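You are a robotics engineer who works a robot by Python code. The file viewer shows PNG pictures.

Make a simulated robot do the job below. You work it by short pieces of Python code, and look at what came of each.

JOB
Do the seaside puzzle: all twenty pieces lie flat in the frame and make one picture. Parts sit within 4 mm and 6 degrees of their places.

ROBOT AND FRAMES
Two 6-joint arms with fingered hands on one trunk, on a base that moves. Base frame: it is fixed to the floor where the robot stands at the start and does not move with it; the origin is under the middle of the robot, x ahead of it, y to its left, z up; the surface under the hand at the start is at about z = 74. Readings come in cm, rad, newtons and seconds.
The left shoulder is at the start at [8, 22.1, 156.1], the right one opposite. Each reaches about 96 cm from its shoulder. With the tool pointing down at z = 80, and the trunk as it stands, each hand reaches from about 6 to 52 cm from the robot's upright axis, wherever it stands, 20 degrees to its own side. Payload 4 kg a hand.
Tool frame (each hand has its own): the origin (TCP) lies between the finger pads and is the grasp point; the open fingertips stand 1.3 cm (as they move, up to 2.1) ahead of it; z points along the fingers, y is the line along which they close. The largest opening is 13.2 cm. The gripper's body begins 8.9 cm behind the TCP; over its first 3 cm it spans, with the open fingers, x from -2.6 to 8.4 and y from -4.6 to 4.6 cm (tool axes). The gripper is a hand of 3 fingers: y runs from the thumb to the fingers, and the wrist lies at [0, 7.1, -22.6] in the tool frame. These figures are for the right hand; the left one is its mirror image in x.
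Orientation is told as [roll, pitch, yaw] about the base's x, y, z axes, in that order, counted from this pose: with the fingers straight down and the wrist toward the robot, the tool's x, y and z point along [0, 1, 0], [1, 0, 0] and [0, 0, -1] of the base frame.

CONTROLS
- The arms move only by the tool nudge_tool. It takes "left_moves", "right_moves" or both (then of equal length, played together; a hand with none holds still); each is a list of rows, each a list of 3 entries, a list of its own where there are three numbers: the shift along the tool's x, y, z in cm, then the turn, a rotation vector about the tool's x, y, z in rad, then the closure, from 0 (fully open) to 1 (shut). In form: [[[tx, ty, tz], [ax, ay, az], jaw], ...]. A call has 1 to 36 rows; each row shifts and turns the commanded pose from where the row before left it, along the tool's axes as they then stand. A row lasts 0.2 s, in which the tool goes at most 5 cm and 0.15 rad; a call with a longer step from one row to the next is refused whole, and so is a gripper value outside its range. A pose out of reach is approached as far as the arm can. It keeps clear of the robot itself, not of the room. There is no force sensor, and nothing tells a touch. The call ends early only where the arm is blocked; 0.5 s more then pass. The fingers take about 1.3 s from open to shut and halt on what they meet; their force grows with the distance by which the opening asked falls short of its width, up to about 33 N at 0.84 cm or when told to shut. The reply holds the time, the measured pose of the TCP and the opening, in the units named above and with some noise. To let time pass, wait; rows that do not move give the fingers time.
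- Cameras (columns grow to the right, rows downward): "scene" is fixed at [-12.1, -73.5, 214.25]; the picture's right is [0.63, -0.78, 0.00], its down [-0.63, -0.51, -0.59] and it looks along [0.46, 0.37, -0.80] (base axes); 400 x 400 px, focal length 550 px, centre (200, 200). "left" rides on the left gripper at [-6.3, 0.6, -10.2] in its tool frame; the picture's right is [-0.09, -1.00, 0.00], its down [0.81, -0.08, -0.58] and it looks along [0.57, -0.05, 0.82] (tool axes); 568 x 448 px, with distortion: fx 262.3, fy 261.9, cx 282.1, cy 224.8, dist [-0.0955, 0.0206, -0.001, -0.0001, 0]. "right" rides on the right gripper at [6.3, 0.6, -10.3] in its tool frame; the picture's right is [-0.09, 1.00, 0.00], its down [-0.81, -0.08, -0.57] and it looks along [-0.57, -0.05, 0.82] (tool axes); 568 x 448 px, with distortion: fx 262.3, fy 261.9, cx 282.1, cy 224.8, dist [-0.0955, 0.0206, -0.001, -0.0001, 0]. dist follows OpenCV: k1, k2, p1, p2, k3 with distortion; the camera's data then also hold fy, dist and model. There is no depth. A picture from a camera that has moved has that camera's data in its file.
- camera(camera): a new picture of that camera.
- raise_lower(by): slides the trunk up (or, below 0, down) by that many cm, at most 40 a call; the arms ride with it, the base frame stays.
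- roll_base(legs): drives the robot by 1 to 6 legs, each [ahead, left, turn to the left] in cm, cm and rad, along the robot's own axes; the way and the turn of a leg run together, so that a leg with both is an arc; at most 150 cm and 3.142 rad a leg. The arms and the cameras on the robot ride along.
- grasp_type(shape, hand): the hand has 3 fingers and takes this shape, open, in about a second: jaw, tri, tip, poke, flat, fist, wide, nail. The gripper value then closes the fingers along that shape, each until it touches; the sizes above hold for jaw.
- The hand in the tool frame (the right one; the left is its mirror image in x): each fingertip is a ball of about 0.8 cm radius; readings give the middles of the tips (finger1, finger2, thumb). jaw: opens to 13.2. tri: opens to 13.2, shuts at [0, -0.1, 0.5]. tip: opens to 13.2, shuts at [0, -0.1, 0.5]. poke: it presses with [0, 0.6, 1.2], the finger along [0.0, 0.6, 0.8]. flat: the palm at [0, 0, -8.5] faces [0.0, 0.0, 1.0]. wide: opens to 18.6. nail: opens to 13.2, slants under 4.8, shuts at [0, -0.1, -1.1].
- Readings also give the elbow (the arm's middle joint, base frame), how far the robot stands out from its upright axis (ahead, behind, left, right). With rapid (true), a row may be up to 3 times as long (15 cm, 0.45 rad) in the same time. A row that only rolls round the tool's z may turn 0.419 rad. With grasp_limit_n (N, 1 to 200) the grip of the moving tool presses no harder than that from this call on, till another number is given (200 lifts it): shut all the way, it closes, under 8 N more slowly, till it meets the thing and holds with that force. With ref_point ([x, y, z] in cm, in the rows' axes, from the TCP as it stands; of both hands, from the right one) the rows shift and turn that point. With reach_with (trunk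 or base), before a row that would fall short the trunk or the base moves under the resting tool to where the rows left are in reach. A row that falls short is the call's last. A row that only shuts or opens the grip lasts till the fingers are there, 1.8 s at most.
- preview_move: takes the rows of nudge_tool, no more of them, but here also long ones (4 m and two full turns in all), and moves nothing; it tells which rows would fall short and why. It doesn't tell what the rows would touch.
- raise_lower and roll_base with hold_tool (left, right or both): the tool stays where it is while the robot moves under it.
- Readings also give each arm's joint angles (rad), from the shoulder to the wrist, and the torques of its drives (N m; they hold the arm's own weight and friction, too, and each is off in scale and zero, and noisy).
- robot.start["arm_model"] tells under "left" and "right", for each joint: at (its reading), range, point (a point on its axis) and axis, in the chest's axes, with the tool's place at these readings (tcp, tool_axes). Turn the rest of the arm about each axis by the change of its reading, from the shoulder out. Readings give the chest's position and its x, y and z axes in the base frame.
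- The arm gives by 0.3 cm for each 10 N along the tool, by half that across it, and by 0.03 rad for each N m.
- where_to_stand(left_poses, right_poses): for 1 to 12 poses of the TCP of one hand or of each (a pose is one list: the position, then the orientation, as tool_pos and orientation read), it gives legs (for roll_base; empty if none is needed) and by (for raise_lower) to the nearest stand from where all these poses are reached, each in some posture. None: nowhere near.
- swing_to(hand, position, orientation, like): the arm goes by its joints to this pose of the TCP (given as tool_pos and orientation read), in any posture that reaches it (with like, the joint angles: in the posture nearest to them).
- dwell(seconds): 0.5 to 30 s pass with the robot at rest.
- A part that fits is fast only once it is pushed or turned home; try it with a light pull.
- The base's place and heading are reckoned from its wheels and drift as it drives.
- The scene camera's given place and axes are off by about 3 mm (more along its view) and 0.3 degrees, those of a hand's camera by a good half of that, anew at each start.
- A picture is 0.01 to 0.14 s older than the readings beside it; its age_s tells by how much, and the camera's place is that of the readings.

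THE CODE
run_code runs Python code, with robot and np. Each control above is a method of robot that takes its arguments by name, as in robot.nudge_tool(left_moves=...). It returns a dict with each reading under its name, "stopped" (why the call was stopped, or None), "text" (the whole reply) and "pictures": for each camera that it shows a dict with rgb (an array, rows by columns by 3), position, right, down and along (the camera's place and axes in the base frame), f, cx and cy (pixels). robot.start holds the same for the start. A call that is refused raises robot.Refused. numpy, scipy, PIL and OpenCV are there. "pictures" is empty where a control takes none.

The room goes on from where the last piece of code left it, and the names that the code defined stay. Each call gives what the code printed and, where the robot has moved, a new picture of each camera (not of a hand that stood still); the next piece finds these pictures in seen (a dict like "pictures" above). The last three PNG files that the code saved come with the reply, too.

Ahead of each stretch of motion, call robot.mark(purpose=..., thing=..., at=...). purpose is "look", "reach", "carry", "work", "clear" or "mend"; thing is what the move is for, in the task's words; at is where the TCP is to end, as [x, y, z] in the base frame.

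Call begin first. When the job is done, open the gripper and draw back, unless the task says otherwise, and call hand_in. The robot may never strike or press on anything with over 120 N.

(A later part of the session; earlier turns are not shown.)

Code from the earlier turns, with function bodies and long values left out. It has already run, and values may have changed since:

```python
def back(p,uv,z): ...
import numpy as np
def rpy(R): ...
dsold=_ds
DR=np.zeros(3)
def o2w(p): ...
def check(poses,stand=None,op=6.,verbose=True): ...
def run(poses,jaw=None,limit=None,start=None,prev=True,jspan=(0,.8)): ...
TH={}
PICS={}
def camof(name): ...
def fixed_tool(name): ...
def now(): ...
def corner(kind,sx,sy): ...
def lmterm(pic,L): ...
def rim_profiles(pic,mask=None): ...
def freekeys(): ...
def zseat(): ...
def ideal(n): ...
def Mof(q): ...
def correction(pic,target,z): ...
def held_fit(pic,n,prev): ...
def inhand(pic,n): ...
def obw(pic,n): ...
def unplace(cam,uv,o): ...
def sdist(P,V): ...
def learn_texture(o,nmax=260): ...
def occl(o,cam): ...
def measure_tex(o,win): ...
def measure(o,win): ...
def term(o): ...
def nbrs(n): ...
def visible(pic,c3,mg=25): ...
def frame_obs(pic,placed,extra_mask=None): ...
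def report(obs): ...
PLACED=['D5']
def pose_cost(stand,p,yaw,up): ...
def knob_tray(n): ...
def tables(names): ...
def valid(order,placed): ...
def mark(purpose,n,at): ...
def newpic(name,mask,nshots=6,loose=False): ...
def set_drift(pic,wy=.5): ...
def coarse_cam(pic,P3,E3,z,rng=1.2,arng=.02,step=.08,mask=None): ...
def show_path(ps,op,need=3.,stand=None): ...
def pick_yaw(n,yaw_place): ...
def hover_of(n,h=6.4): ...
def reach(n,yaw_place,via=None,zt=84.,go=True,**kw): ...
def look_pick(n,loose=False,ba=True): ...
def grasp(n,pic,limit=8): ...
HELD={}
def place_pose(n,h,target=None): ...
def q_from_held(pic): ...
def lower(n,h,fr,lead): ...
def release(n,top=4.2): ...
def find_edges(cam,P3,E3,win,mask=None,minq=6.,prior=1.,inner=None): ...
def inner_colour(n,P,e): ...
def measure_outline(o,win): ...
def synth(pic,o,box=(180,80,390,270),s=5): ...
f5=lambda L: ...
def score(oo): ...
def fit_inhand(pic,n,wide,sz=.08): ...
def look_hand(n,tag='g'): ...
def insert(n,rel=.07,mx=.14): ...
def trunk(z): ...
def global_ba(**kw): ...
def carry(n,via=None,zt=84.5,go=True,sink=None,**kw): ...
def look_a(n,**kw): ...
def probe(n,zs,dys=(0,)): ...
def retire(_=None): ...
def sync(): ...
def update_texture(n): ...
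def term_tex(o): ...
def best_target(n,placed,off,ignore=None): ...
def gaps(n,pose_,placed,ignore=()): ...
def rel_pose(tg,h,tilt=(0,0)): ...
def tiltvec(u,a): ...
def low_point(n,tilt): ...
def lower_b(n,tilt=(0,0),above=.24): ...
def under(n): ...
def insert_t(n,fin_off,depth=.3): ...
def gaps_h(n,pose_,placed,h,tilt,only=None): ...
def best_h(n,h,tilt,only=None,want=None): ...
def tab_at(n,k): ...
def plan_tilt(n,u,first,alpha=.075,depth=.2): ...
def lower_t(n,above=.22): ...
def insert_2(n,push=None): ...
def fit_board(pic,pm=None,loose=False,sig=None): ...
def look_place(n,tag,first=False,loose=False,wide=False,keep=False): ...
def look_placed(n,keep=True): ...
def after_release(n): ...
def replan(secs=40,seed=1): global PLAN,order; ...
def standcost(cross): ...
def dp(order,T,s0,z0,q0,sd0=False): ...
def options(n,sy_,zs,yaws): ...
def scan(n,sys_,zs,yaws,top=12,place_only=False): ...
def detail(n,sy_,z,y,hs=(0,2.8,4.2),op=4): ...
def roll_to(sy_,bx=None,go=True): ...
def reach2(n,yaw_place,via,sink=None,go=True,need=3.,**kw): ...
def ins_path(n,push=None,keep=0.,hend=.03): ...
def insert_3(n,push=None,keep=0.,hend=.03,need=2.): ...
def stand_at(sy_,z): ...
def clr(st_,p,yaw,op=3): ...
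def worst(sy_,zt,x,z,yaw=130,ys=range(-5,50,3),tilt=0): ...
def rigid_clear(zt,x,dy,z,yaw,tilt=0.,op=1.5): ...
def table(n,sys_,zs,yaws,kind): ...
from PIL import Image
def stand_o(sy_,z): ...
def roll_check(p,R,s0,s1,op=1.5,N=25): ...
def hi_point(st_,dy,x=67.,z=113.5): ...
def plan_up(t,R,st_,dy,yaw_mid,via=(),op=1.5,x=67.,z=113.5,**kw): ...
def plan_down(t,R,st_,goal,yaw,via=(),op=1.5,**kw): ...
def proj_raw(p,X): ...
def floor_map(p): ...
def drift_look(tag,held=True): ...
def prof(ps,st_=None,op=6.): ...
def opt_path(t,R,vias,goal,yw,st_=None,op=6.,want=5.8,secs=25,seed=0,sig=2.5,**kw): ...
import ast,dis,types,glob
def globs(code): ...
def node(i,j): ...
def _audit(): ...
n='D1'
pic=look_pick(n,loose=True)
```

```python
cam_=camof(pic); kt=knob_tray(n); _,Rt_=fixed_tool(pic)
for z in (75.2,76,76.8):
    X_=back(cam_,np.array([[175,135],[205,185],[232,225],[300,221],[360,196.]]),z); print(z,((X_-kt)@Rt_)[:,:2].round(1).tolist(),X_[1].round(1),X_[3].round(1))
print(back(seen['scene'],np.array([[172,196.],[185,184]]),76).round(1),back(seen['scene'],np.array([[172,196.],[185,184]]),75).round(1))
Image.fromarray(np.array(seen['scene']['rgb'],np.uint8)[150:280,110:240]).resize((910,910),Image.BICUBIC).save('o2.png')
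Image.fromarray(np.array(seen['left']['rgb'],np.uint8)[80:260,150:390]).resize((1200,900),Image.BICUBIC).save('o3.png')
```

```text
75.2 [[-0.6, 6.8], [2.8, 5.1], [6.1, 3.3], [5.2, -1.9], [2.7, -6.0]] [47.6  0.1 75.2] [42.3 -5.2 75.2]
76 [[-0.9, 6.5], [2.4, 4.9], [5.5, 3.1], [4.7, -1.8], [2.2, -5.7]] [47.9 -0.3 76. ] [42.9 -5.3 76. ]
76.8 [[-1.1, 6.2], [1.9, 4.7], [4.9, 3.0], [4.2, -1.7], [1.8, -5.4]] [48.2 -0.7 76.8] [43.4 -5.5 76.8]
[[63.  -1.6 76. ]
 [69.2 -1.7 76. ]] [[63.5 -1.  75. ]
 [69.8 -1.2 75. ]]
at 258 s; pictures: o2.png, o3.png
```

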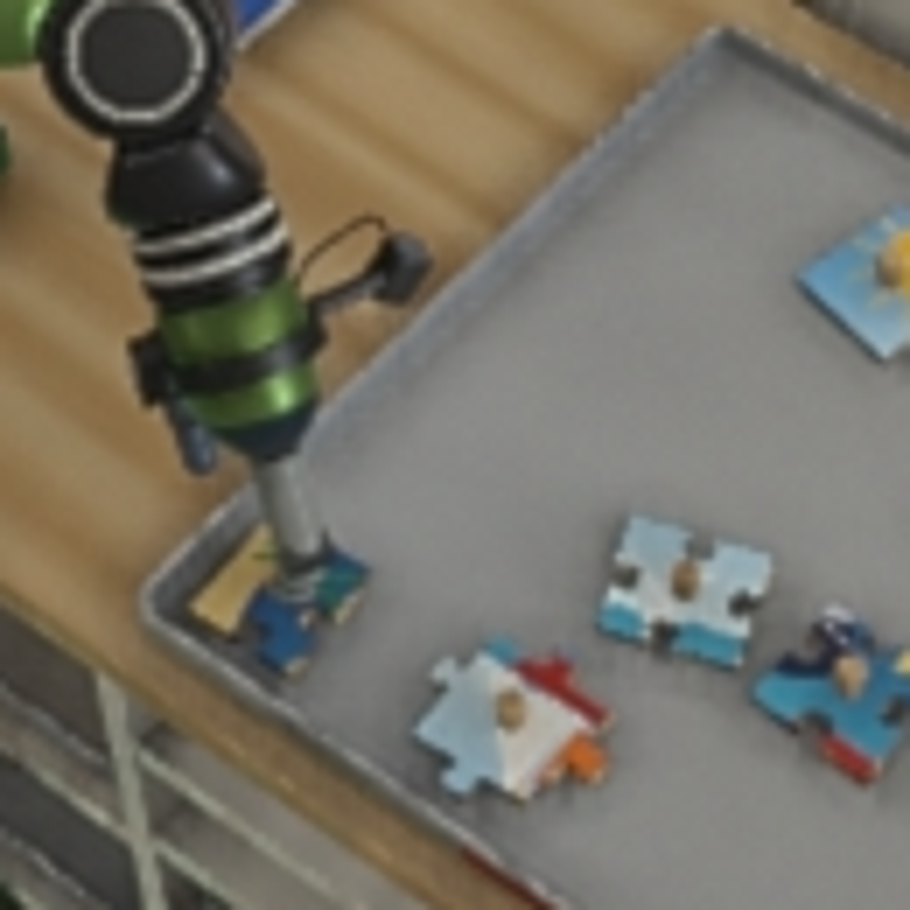

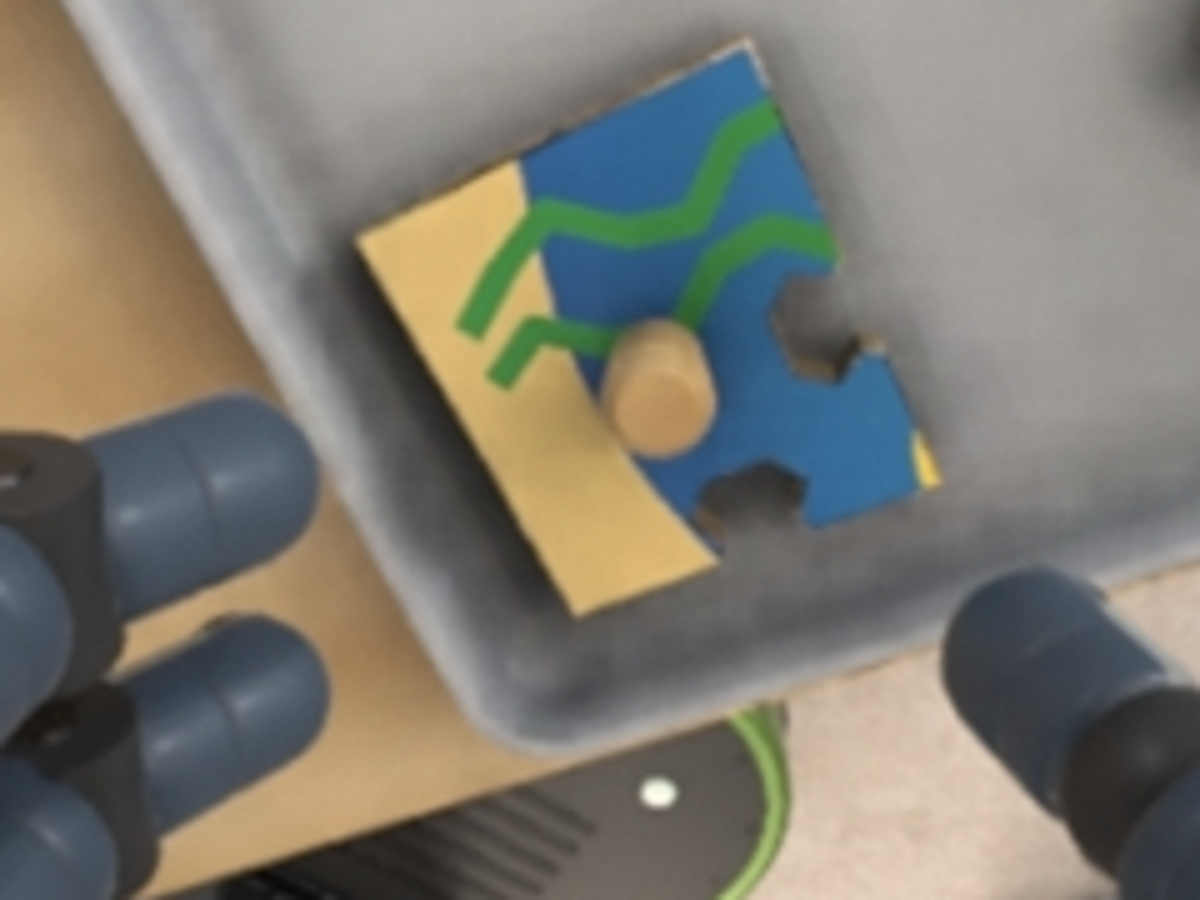

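```python
grasp(n,pic)
_check0=check
WITH_PIECE=[False]
def check(poses,stand=None,op=6.,verbose=True):
    c=_check0(poses,stand,op,False)
    if c is None:
        if verbose: print('no ik')
        return None
    if op<2:
        Cp=np.array([o2w(p+R[:,2]*2.) for p,R in poses]); c['cl'][0]=min(c['cl'][0],(dsold(Cp)-4.6).min())
    if verbose: print('n',len(poses),'D %.1f'%c['D'],'margins',c['mg'].round(2),'clear',c['cl'].round(1),'dq %.2f q6max %.2f'%(c['dq'],c['q6']),'q end',c['Q'][-1].round(2))
    return c
t,R=now(); h,Rh=place_pose(n,2.8); print(t,h,np.degrees(rpy(Rh)))
ps,V=opt_path(t,R,[[46.6,1,104],[66.6,17.8,114],[71,42,102]],h,rpy(Rh)[2],op=1.5,rad=16.,secs=40,hold0=2.5,hold1=1.)
print(np.array([p for p,_ in ps]).round(0).tolist())
```

```text
n 5 D 68.4 margins [1.8  1.29 0.82 2.06 1.08 1.18] clear [ 7.4 34.  16.6  2.7] dq 0.08 q6max -0.82 q end [-0.06  0.22  0.86  0.81 -0.82  1.69]
t 261.7 grip 0.37 [[-1.27, 1.15, 0.48], [1.2, 0.81, 0.43], [-0.01, -0.89, 0.4]] torques 10.31 7.23
  held fits [(198, 0.04), (198, 0.03), (197, 0.03), (197, 0.04), (197, 0.03), (196, 0.03)]
D1 n143 0.40; D1/t n156 0.13; D1/k n51 0.23; 
inhand [ 0.024  0.399  1.727 -0.017 -0.011 -2.632]
[47.45302916 -6.68491871 76.98828963] [70.90164005 45.5879263  80.40897493] [ -0.55503399  -1.02638758 150.23311717]
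tries 178 via [[47.1, 4.6, 101.8], [66.5, 15.9, 114.9], [70.5, 44.1, 94.0]] len 94 tilt 0.00 n 23 D 67.0 margins [0.48 0.95 0.34 2.1  0.33 0.53] clear [ 5.7 25.  18.   0.9] dq 0.24 q6max -0.87 q end [ 1.39  0.04  1.2   0.7  -0.9   1.88]
[7.3 7.1 6.9 6.8 6.5 6.6 6.9 7.1 7.1 6.6 6.  5.7 5.8 6.2 6.8 7.4 8.1 8.9 9.2 9.5 9.5 9.6 9.6]
[[47.0, -6.0, 78.0], [47.0, -5.0, 81.0], [47.0, -3.0, 85.0], [47.0, -1.0, 89.0], [48.0, 1.0, 93.0], [49.0, 3.0, 97.0], [50.0, 5.0, 101.0], [52.0, 7.0, 104.0], [55.0, 9.0, 107.0], [59.0, 11.0, 109.0], [62.0, 14.0, 111.0], [65.0, 18.0, 111.0], [67.0, 22.0, 110.0], [68.0, 26.0, 107.0], [68.0, 30.0, 105.0], [69.0, 33.0, 102.0], [69.0, 37.0, 99.0], [70.0, 40.0, 96.0], [70.0, 42.0, 92.0], [71.0, 44.0, 88.0], [71.0, 45.0, 84.0], [71.0, 45.0, 82.0], [71.0, 46.0, 80.0]]
at 262 s; pictures: scene, left, o1.png
```

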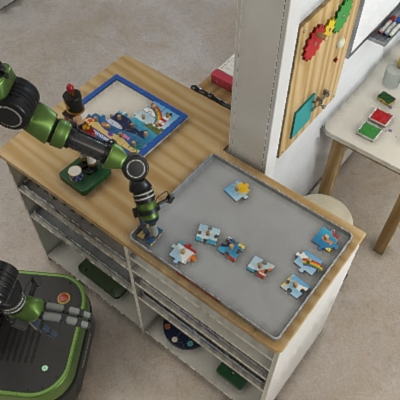

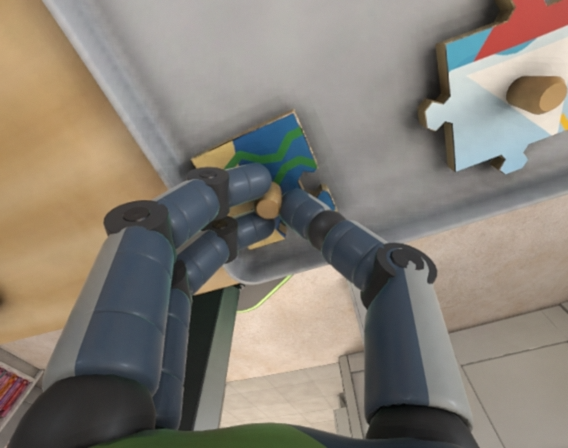

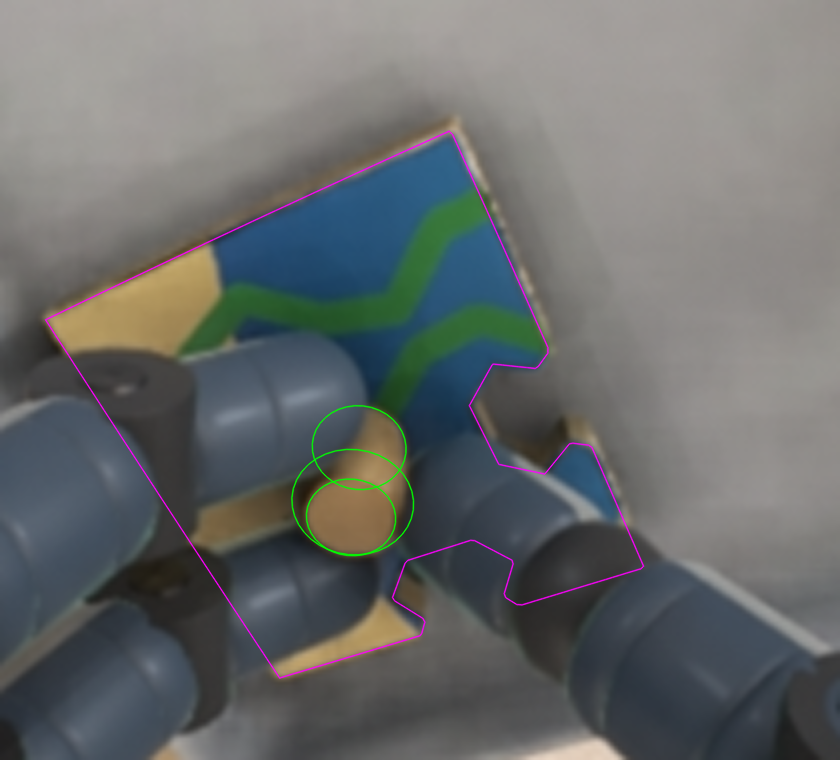

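```python
def straight_start(t,ps,dz=6.):
    out=[]
    for k,(p,R_) in enumerate(ps):
        if k<4 and p[2]-t[2]<dz: w_=((p[2]-t[2])/dz)**2; p=np.r_[t[:2]+(p[:2]-t[:2])*w_,p[2]]
        out.append((p,R_))
    return out
ps=straight_start(t,ps); c=check(ps,op=1.5); assert c['cl'][0]>5; print(np.linalg.norm(np.diff([t]+[p for p,_ in ps],axis=0),axis=1).round(1))
mark('carry',n,h-[0,0,2.8]); run(ps,start=(t,R)); pic=look_a(n,loose=True)
```

```text
n 23 D 67.4 margins [0.48 0.95 0.34 2.09 0.33 0.53] clear [ 5.7 25.  18.   0.9] dq 0.27 q6max -0.86 q end [ 1.39  0.04  1.2   0.7  -0.9   1.88]
[1.5 2.6 4.9 4.6 4.6 4.6 4.6 4.6 4.6 4.6 4.6 4.6 4.6 4.6 4.6 4.6 4.6 4.6 4.6 4.6 3.9 2.3 1.3]
t 267.0 at [71.3  45.81 80.2 ] err [ 0.4   0.22 -0.21] [-0.002  0.    -0.009] open 0.37 chest z 154.73
  held fits [(160, 0.05), (160, 0.05), (160, 0.02), (159, 0.02), (159, 0.03), (159, 0.03)]
  moved  B1 [ 0.008 -0.054 -0.001] B4 [ 0.016 -0.069  0.001]
D1 n130 0.58; D1/t n164 0.13; D1/k n48 0.30; frame n203 0.12; B4/t n79 0.11; 
aD1 coarse [ 0.16  -0.08   0.     9.132] C [ 0.216  0.747  0.064  0.001 -0.001  0.004] sd [0.019 0.006 0.028 0.001] inhand [ 0.02   0.354  1.686 -0.051 -0.042 -2.697]
  off target [ 0.198  0.308 -0.073] height 2.79 tilt [-0.056 -0.04 ] target-ideal [ 0.087 -0.067  0.002] gaps now [None, -0.046, 0.209, -0.319] at target [None, 0.119, 0.211, 0.18]
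at 267 s; pictures: scene, left, o2.png
```

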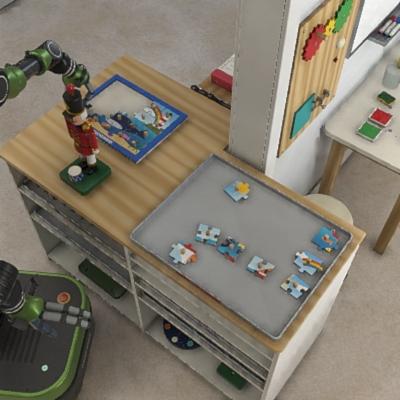

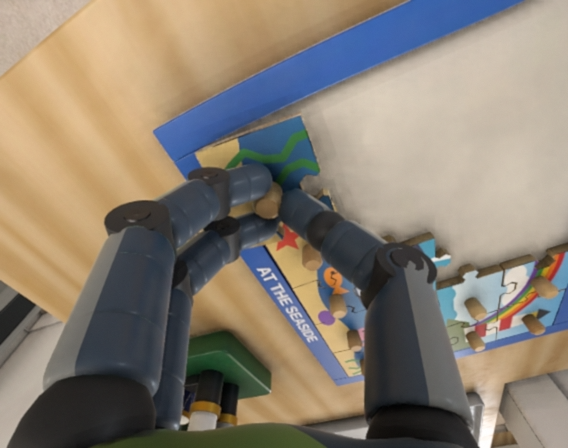

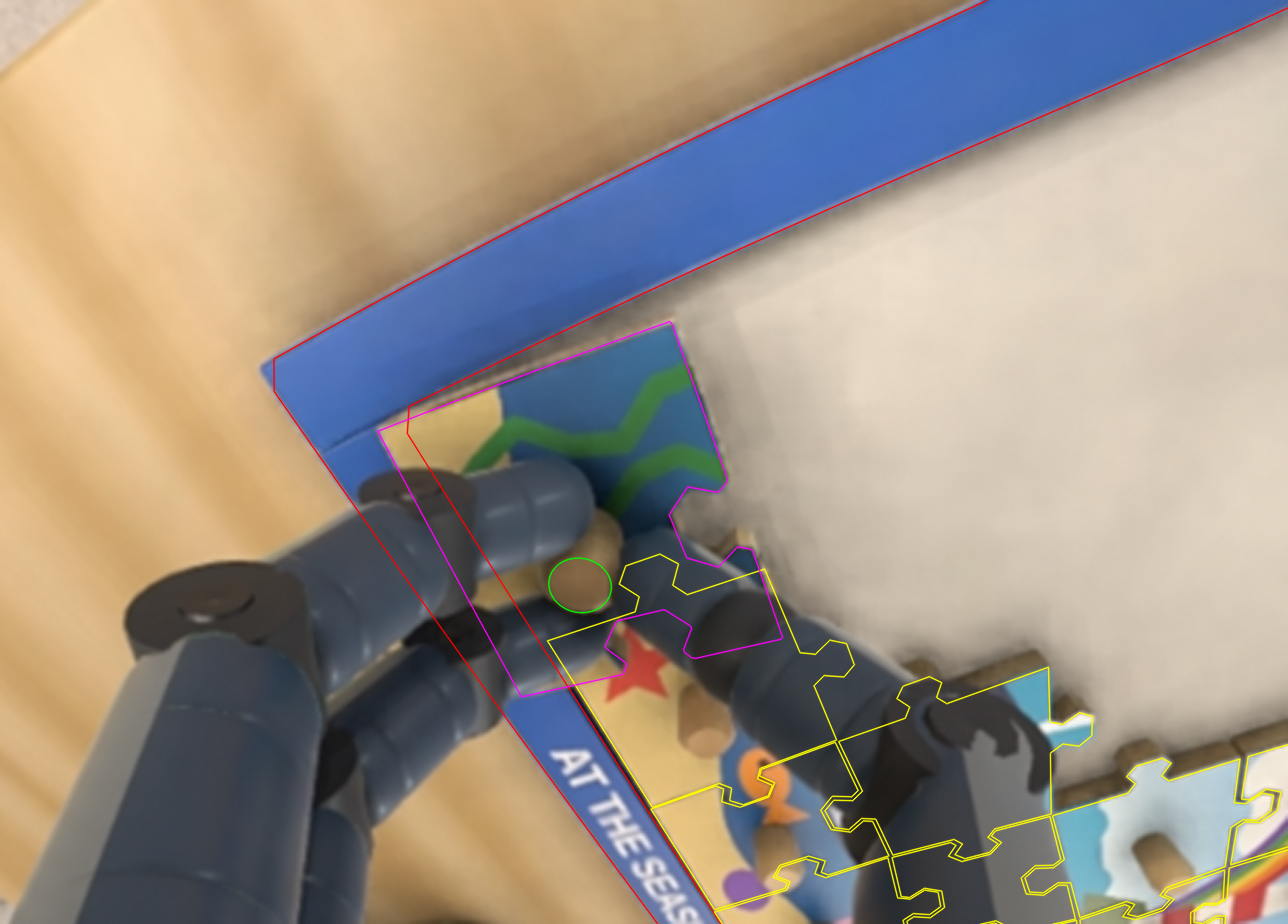

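```python
pic=look_place(n,'a2',wide=True)
print('  '.join('%s %+.2f %+.2f %+.3f'%(m,*(TH['W'+m]-ideal(m))) for m in PLACED))
plan_tilt(n,(.3,-1),[1],.05,.2); HELD['now']=now()
_=check([rel_pose(HELD['target'],HELD['he'],HELD['tilt']),rel_pose(HELD['tg2'],0.03,HELD['tilt']*0)],op=1.5)
Image.fromarray(np.clip(PICS[pic]['rgb'],0,255).astype(np.uint8)[90:300,170:380]).resize((1050,1050),Image.BICUBIC).save('o3.png')
```

```text
held fits [(153, -0.02), (153, -0.02), (152, 0.01), (152, 0.01), (151, -0.0), (151, -0.0)]
D1 n130 0.59; D1/t n164 0.14; D1/k n48 0.31; frame n204 0.11; B4/t n79 0.11; 
a2D1 coarse [0.    0.    0.    8.677] C [ 0.236  0.75   0.098  0.002 -0.     0.004] sd [0.018 0.006 0.027 0.001] inhand [ 0.026  0.356  1.695 -0.052 -0.041 -2.698]
  off target [ 0.208  0.324 -0.075] height 2.81 tilt [-0.056 -0.038] target-ideal [ 0.092 -0.083  0.002] gaps now [None, -0.052, 0.22, -0.324] at target [None, 0.118, 0.215, 0.194]
D5 -0.01 +0.00 +0.008  D4 -0.01 -0.01 +0.008  B2 -0.03 -0.01 +0.003  C1 -0.05 +0.02 +0.003  A1 -0.04 +0.01 -0.005  A4 -0.06 -0.01 +0.001  D3 -0.08 +0.04 +0.014  A3 +0.02 -0.02 -0.006  B1 +0.00 -0.06 -0.001  B3 +0.01 +0.09 +0.003  B4 +0.10 -0.09 -0.001
  stage 1 [ 0.094 -0.082  0.002] gap 0.119 stage 2 [ 0.01  -0.049  0.   ] gap 0.140 he 0.62 lp 0.19 floor room 0.43 others tabs over top []
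n 2 D 65.8 margins [0.53 1.23 1.02 2.23 1.25 0.95] clear [ 8.2 43.2 17.3  5.6] dq 0.09 q6max -0.75 q end [ 1.34  0.09  1.06  0.63 -0.76  1.96]
at 267 s; pictures: o2.png, o3.png
```

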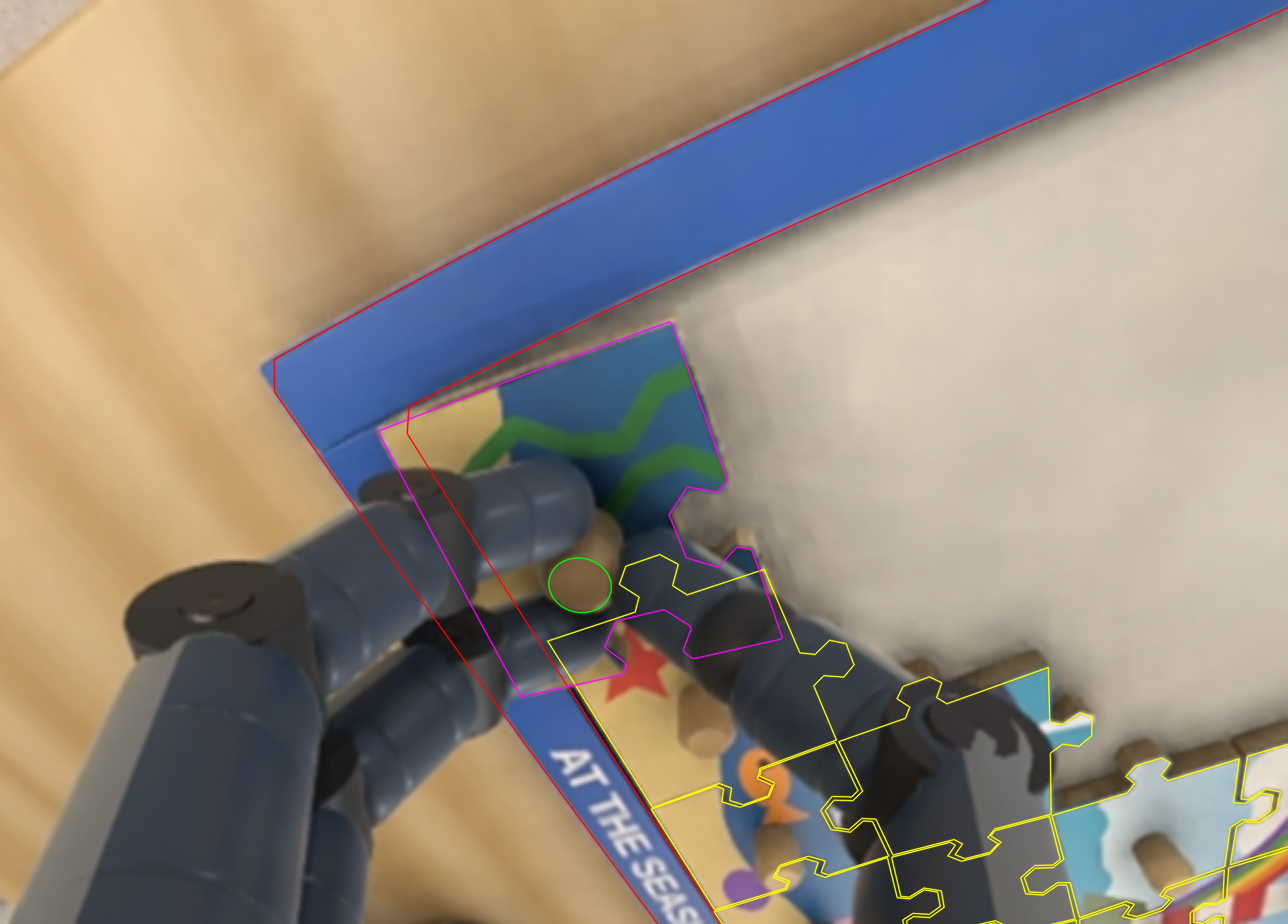

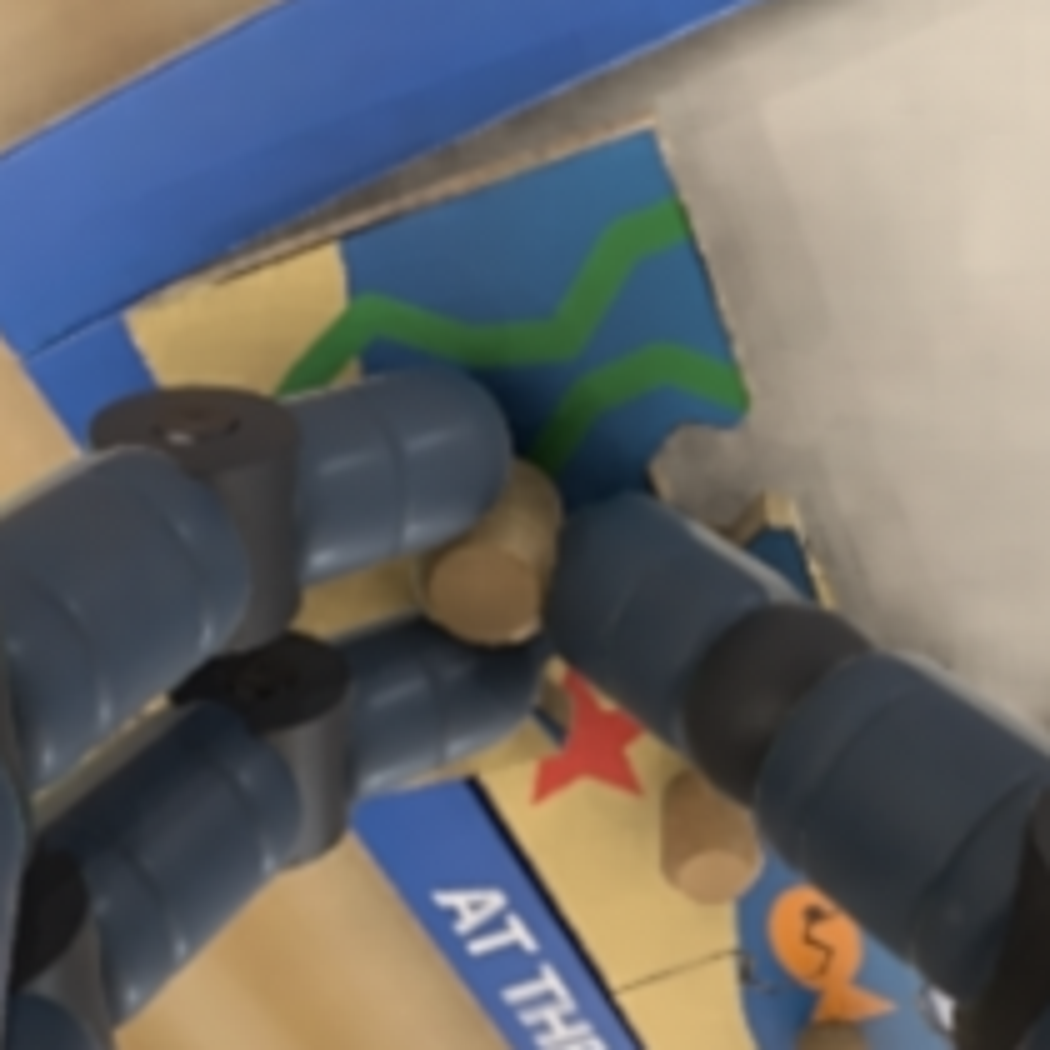

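```python
lower_t(n); pic=look_place(n,'b',wide=True); plan_tilt(n,*HELD['plan']); under(n)
```

```text
n 4 D 64.8 margins [0.52 1.21 1.09 2.24 1.17 0.92] clear [ 8.2 43.2 18.5  5.2] dq 0.11 q6max -0.76 q end [ 1.3   0.07  1.12  0.53 -0.76  2.06]
t 268.7 at [71.22 45.3  78.43] err [ 0.01 -0.01 -0.04] [-0.002  0.004  0.002] open 0.26 chest z 154.73
  torques 7.31 7.75
  held fits [(174, -0.02), (174, -0.02), (173, -0.01), (173, -0.04), (172, -0.03), (171, 0.0)]
D1 n131 0.52; D1/t n164 0.16; D1/k n48 0.38; frame n235 0.08; B4/t n167 0.10; B4/k n55 0.19; 
bD1 coarse [ 0.    -0.08   0.    10.983] C [ 0.256  0.851 -0.041  0.002  0.001  0.006] sd [0.013 0.003 0.013 0.   ] inhand [ 0.032  0.375  1.718 -0.044 -0.021 -2.696]
  off target [-0.126 -0.086  0.005] height 0.98 tilt [0.053 0.037] target-ideal [ 0.092 -0.092  0.003] gaps now [None, -0.009, 0.072, 0.276] at target [None, 0.118, 0.214, 0.202]
  stage 1 [ 0.094 -0.09   0.003] gap 0.119 stage 2 [ 0.01  -0.043 -0.   ] gap 0.140 he 0.62 lp 0.19 floor room 0.43 others tabs over top []
  underside off target [-0.154 -0.051  0.005] lowest point over neighbours 0.02 gaps [None, -0.009, 0.046, 0.24]
at 269 s; pictures: scene, left, o2.png
```

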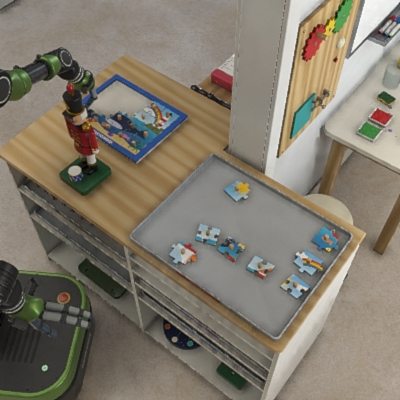

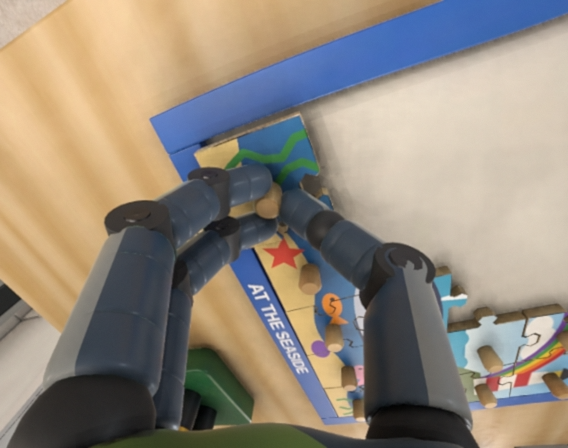

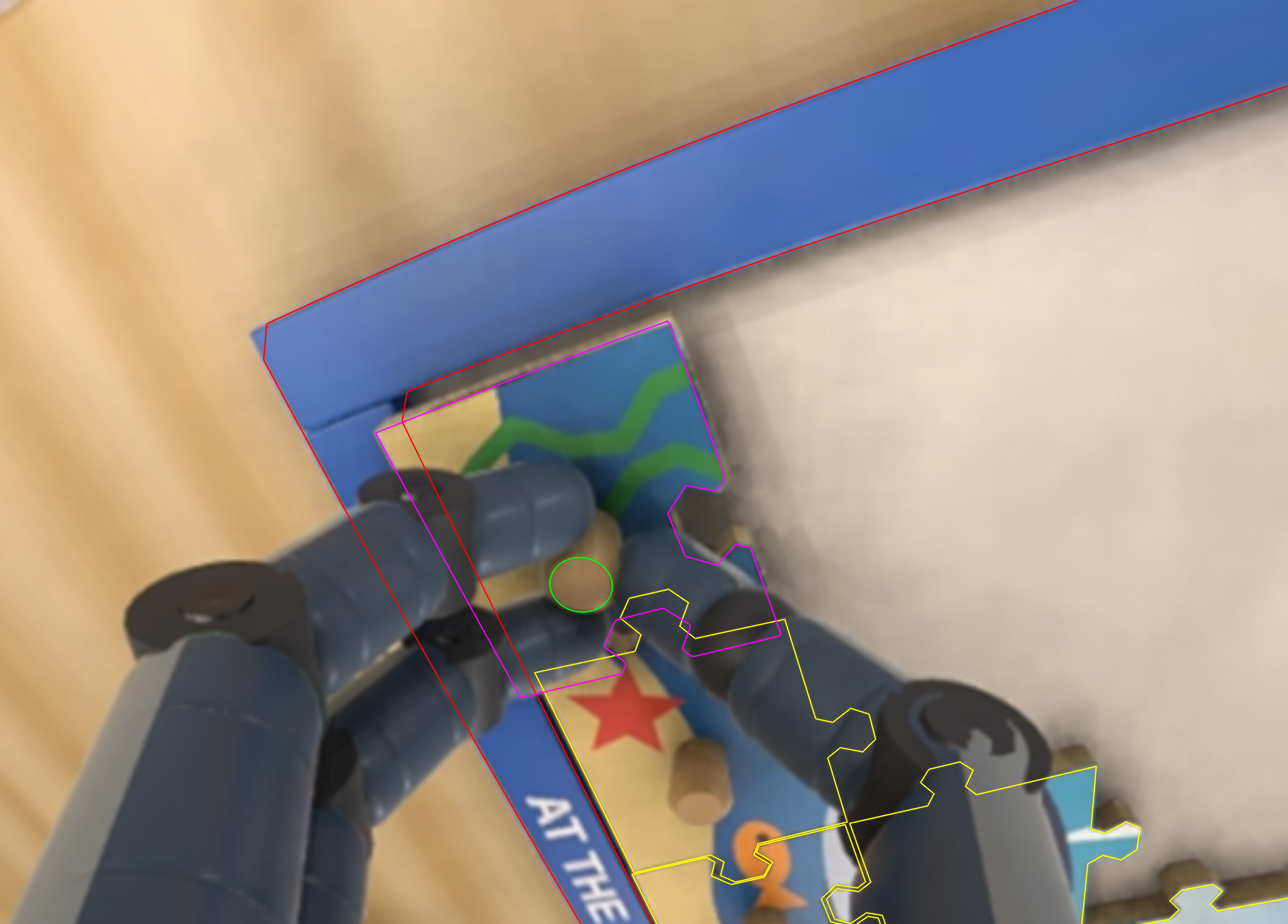

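```python
HELD['tg2']=ideal(n)+np.array([.04,-.08,0.]); insert_3(n,(-.02,0,0)); pic=look_place(n,'s',wide=True)
```

```text
n 8 D 65.5 margins [0.52 1.21 1.04 2.2  1.25 0.97] clear [ 8.4 43.4 17.4  5.2] dq 0.03 q6max -0.75 q end [ 1.34  0.08  1.08  0.66 -0.76  1.93]
  torques before 7.31 7.75
t 270.7 at [71.   45.47 77.32] err [-0.07  0.14 -0.26] [-0.001  0.003  0.001] open 0.24 chest z 154.74
  torques 7.34 6.66
  held fits [(189, -0.0), (189, -0.0), (187, -0.02), (187, -0.01), (186, -0.0), (184, 0.01)]
  moved  B4 [-0.101  0.012  0.014]
D1 n131 0.42; D1/t n164 0.14; D1/k n50 0.29; frame n217 0.09; B4/t n165 0.11; B4/k n55 0.13; 
sD1 coarse [ 0.16   0.16  -0.005 10.537] C [0.202 0.736 0.015 0.002 0.    0.006] sd [0.013 0.003 0.014 0.   ] inhand [ 0.031  0.381  1.723 -0.035 -0.023 -2.696]
  off target [-0.069 -0.053  0.003] height -0.02 tilt [ 0.01  -0.001] target-ideal [-0.024 -0.069 -0.001] gaps now [None, 0.068, 0.033, 0.236] at target [None, 0.101, 0.103, 0.184]
at 271 s; pictures: scene, left, o2.png
```

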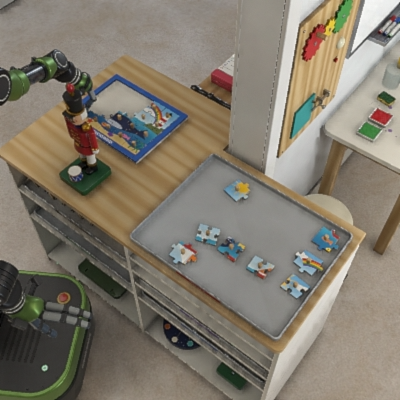

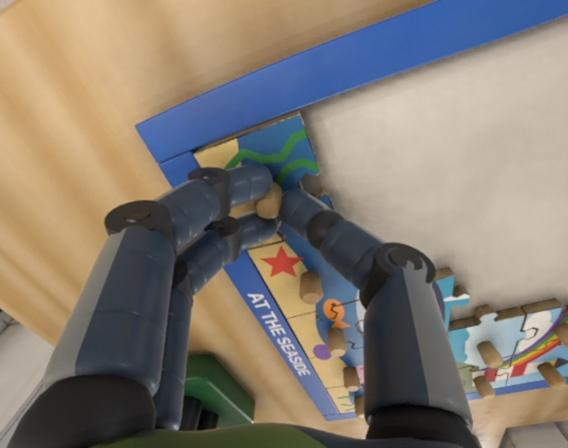

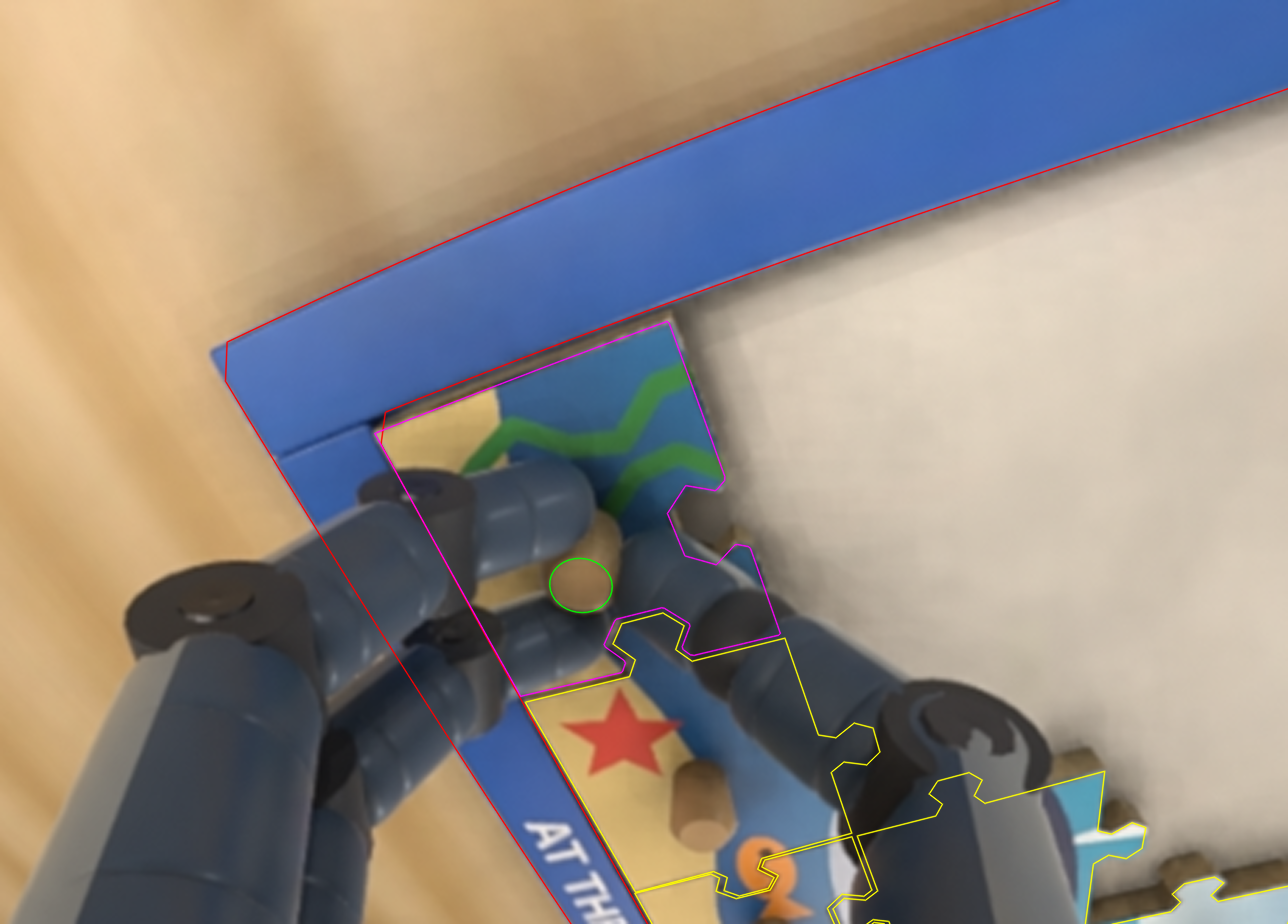

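```python
release(n); after_release(n)
YY=range(-180,180,15)
table('C3',[30,35,40,45,50],[154.6],YY,'place'); table('C3',[-10,-5,0,5,10,15],[154.6],YY,'pick')
table('A5',[25,30,35,40,45],[154.6],YY,'place'); table('A5',[-25,-20,-15,-10,-5],[154.6,145,135],YY,'pick')
table('C2',[-10,-5,0],[140,135,130],YY,'place'); table('C2',[30,35,40,45,50],[154.6,148],YY,'place');  table('C2',[-10,-5,0,10,20],[154.6,145],YY,'pick')
```

```text
moved  D1 [ 0.078  0.017 -0.002]
frame n281 0.09; B4 n29 0.28; B4/t n197 0.10; B4/k n54 0.11; D1 n74 0.36; D1/t n259 0.08; D1/k n52 0.43; 
rD1 C [ 0.104  0.783 -0.056  0.    -0.001  0.005] piece-ideal [-0.015 -0.105 -0.001] height -0.01+-0.03 tilt [ 0.009 -0.   ] gaps [None, 0.086, 0.114, 0.221]
release shift in tool [-0.049 -0.063] -0.002
D5 -0.01 +0.00 +0.008  D4 -0.01 -0.01 +0.008  B2 -0.03 -0.01 +0.003  C1 -0.05 +0.02 +0.003  A1 -0.04 +0.01 -0.005  A4 -0.06 -0.01 +0.001  D3 -0.08 +0.04 +0.014  A3 +0.02 -0.05 +0.001  B1 +0.01 -0.06 -0.001  B3 +0.01 +0.09 +0.003  B4 -0.00 -0.09 +0.013  D1 -0.01 -0.10 -0.001
C3 place dl -179  yaws [-180, -165, -150, -135, -120, -105, -90, -75, -60, -45, -30, -15, 0, 15, 30, 45, 60, 75, 90, 105, 120, 135, 150, 165]
z 154.6 sy  30   -    -    -    -    -    -    -    -    -    -    -    -    -    -    -    -    -    -    -    -    -   1.7  2.3   - 
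z 154.6 sy  35   -    -    -    -    -    -    -    -    -    -    -    -    -    -    -    -    -    -    -    -   0.7  0.2  0.0  0.4
z 154.6 sy  40   -   0.5  1.3  2.3   -    -    -    -    -    -    -    -    -    -    -    -    -    -    -    -   0.4  0.0  0.1  0.5
z 154.6 sy  45   -   0.4  0.0  0.2  1.1   -    -    -    -    -    -    -    -    -    -    -    -    -    -   0.8  0.3  0.0  0.3  0.9
z 154.6 sy  50  0.6  0.2  0.1  0.6   -    -    -    -    -    -    -    -    -    -    -    -    -    -    -   0.8  0.3  0.1  0.5   - 
C3 pick dl -179  yaws [-180, -165, -150, -135, -120, -105, -90, -75, -60, -45, -30, -15, 0, 15, 30, 45, 60, 75, 90, 105, 120, 135, 150, 165]
z 154.6 sy -10   -   0.2  0.0  0.0  0.0  0.0  0.0   -    -    -    -    -   0.0  0.0  0.0  0.0  0.0  0.0  0.0  0.3   -    -    -    - 
z 154.6 sy  -5  0.7  0.1  0.0  0.0  0.0  0.0  0.0  0.0  0.2  1.2  1.0  0.2  0.0  0.0  0.0  0.0  0.0  0.0  0.1  0.7  1.3   -    -   1.3
z 154.6 sy   0   -   0.9  0.5  0.0  0.0  0.0  0.0  0.0  0.4   -   0.5  0.1  0.0  0.0  0.0  0.0  0.4  0.8   -    -    -    -    -    - 
z 154.6 sy   5   -    -    -   0.9  0.3  0.0  0.0  0.2  0.6   -   0.4  0.1  0.0  0.0  0.5   -    -    -    -    -    -    -    -    - 
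z 154.6 sy  10   -    -    -    -    -   0.8  0.4  0.4  1.1  1.4  0.4  0.4  0.8   -    -    -    -    -    -    -    -    -    -    - 
A5 place dl 3  yaws [-180, -165, -150, -135, -120, -105, -90, -75, -60, -45, -30, -15, 0, 15, 30, 45, 60, 75, 90, 105, 120, 135, 150, 165]
z 154.6 sy  30  0.9   -    -    -    -    -    -    -    -    -    -    -    -    -    -    -    -    -    -    -    -    -   0.9  0.6
z 154.6 sy  35  0.6   -   0.6  0.8  1.8  2.6   -    -    -    -    -    -    -    -    -    -    -    -    -    -    -   0.8  0.3  0.2
z 154.6 sy  40  1.2  1.3  0.3  0.0  0.3  0.8   -    -    -    -    -    -    -    -    -    -    -    -    -    -   0.8  0.3  0.0  0.3
z 154.6 sy  45   -   0.6  0.2  0.0  0.4  0.9   -    -    -    -    -    -    -    -    -    -    -    -    -    -   0.5  0.0  0.1  0.5
A5 pick dl 3  yaws [-180, -165, -150, -135, -120, -105, -90, -75, -60, -45, -30, -15, 0, 15, 30, 45, 60, 75, 90, 105, 120, 135, 150, 165]
z 145 sy -25  0.0  0.0  0.0  0.1  0.8   -    -    -    -    -    -    -    -    -    -    -    -   0.7  0.1  0.0  0.0  0.0   -    - 
z 145 sy -20  0.0  0.0  0.5   -    -    -    -    -    -    -    -    -    -    -    -    -    -    -   0.7  0.1  0.0  0.0   -   0.1
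z 145 sy -15  0.6   -    -    -    -    -    -    -    -    -    -    -    -    -    -    -    -    -    -    -   0.5  0.4   -   0.4
z 135 sy -25  0.0  0.0  0.0  0.0  0.0  0.2   -    -    -    -    -    -    -    -    -    -   0.1  0.0  0.0  0.0  0.0  0.0   -    - 
z 135 sy -20  0.0  0.0  0.0  0.0  0.0  0.2   -    -    -    -    -    -    -    -    -   0.4  0.0  0.0  0.0  0.0  0.0  0.0   -   0.6
z 135 sy -15  0.0  0.0  0.0  0.0  0.4   -    -    -    -    -    -    -    -    -    -    -   0.2  0.0  0.0  0.0  0.0  0.4   -   0.0
z 135 sy -10  0.0  0.0  0.3   -    -    -    -    -    -    -    -    -    -    -    -    -    -   0.5  0.0  0.0  0.0   -    -   0.0
z 135 sy  -5  0.5   -    -    -    -    -    -    -    -    -    -    -    -    -    -    -    -    -   0.9  0.4  0.0   -    -   0.0
C2 place dl -24  yaws [-180, -165, -150, -135, -120, -105, -90, -75, -60, -45, -30, -15, 0, 15, 30, 45, 60, 75, 90, 105, 120, 135, 150, 165]
z 140 sy   0   -    -    -    -    -   1.8   -    -    -    -    -    -    -    -    -    -    -    -    -    -    -    -    -    - 
z 135 sy -10   -    -    -    -   0.9   -    -    -    -    -    -    -    -    -    -    -    -    -    -    -    -    -    -    - 
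z 135 sy  -5   -    -    -    -    -   1.6  0.7   -    -    -    -    -    -    -    -    -    -    -    -    -    -    -    -    - 
z 135 sy   0   -    -    -    -    -    -    -   2.4   -    -    -    -    -    -    -    -    -    -    -    -    -    -    -    - 
z 130 sy -10   -    -    -    -   2.2  0.7  0.8   -    -    -    -    -    -    -    -    -    -    -    -    -    -    -    -    - 
z 130 sy  -5   -    -    -    -    -    -    -   1.6   -    -    -    -    -    -    -    -    -    -    -    -    -    -    -    - 
C2 place dl -24  yaws [-180, -165, -150, -135, -120, -105, -90, -75, -60, -45, -30, -15, 0, 15, 30, 45, 60, 75, 90, 105, 120, 135, 150, 165]
z 148 sy  40   -    -    -    -    -    -    -    -    -    -    -    -    -    -    -    -    -    -    -   0.3  0.0  0.0  0.4   - 
z 148 sy  45  0.4  1.4   -    -    -    -    -    -    -    -    -    -    -    -    -    -    -    -    -   0.4  0.0  0.0  0.1   - 
z 148 sy  50  0.1  0.0  0.3  1.7   -    -    -    -    -    -    -    -    -    -    -    -    -    -    -   0.6  0.1  0.0  0.2   - 
C2 pick dl -24  yaws [-180, -165, -150, -135, -120, -105, -90, -75, -60, -45, -30, -15, 0, 15, 30, 45, 60, 75, 90, 105, 120, 135, 150, 165]
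z 154.6 sy -10   -    -   0.0  0.0  0.0  0.0  0.3   -    -    -    -    -   0.4  0.0  0.0  0.0   -    -    -    -    -    -    -    - 
z 154.6 sy  -5  0.0  0.0  0.0  0.0  0.0  0.0  0.5   -    -    -    -   0.6  0.1  0.0  0.0  0.0  0.0   -    -    -    -    -    -    - 
z 154.6 sy   0  0.0  0.0  0.0  0.0  0.0  0.2  0.6   -    -    -    -   0.2  0.0  0.0  0.0  0.0  0.0  0.0   -    -    -   0.5  0.1  0.0
z 154.6 sy  10  0.0  0.0  0.5   -    -    -    -    -    -    -    -    -   0.8  0.3  0.0  0.0  0.0  0.0  0.3   -   0.6  0.2  0.0  0.0
z 154.6 sy  20   -    -    -    -    -    -    -    -    -    -    -    -    -    -    -    -   0.7  0.7  1.0   -   0.8  0.7   -    - 
z 145 sy -10   -    -    -    -   0.4   -    -    -    -    -    -    -    -    -   0.6   -    -    -    -    -    -    -    -    - 
z 145 sy  -5   -   0.0  0.0  0.0   -    -    -    -    -    -    -    -    -    -   0.0   -    -    -    -    -    -    -    -    - 
z 145 sy   0  0.0  0.0  0.0  0.3   -    -    -    -    -    -    -    -    -   0.4  0.0  0.0   -    -    -    -    -    -   0.0  0.0
z 145 sy  10  0.0  0.0  0.0   -    -    -    -    -    -    -    -    -   0.4  0.0  0.0  0.0  0.0  0.0  0.0   -   0.4  0.0  0.0  0.0
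z 145 sy  20  0.0  0.0  0.0  1.0   -    -    -    -    -    -    -   0.4  0.0  0.0  0.0  0.0  0.0  0.0  0.3   -   0.0  0.0  0.0  0.0
at 273 s; pictures: scene, left, o3.png
```

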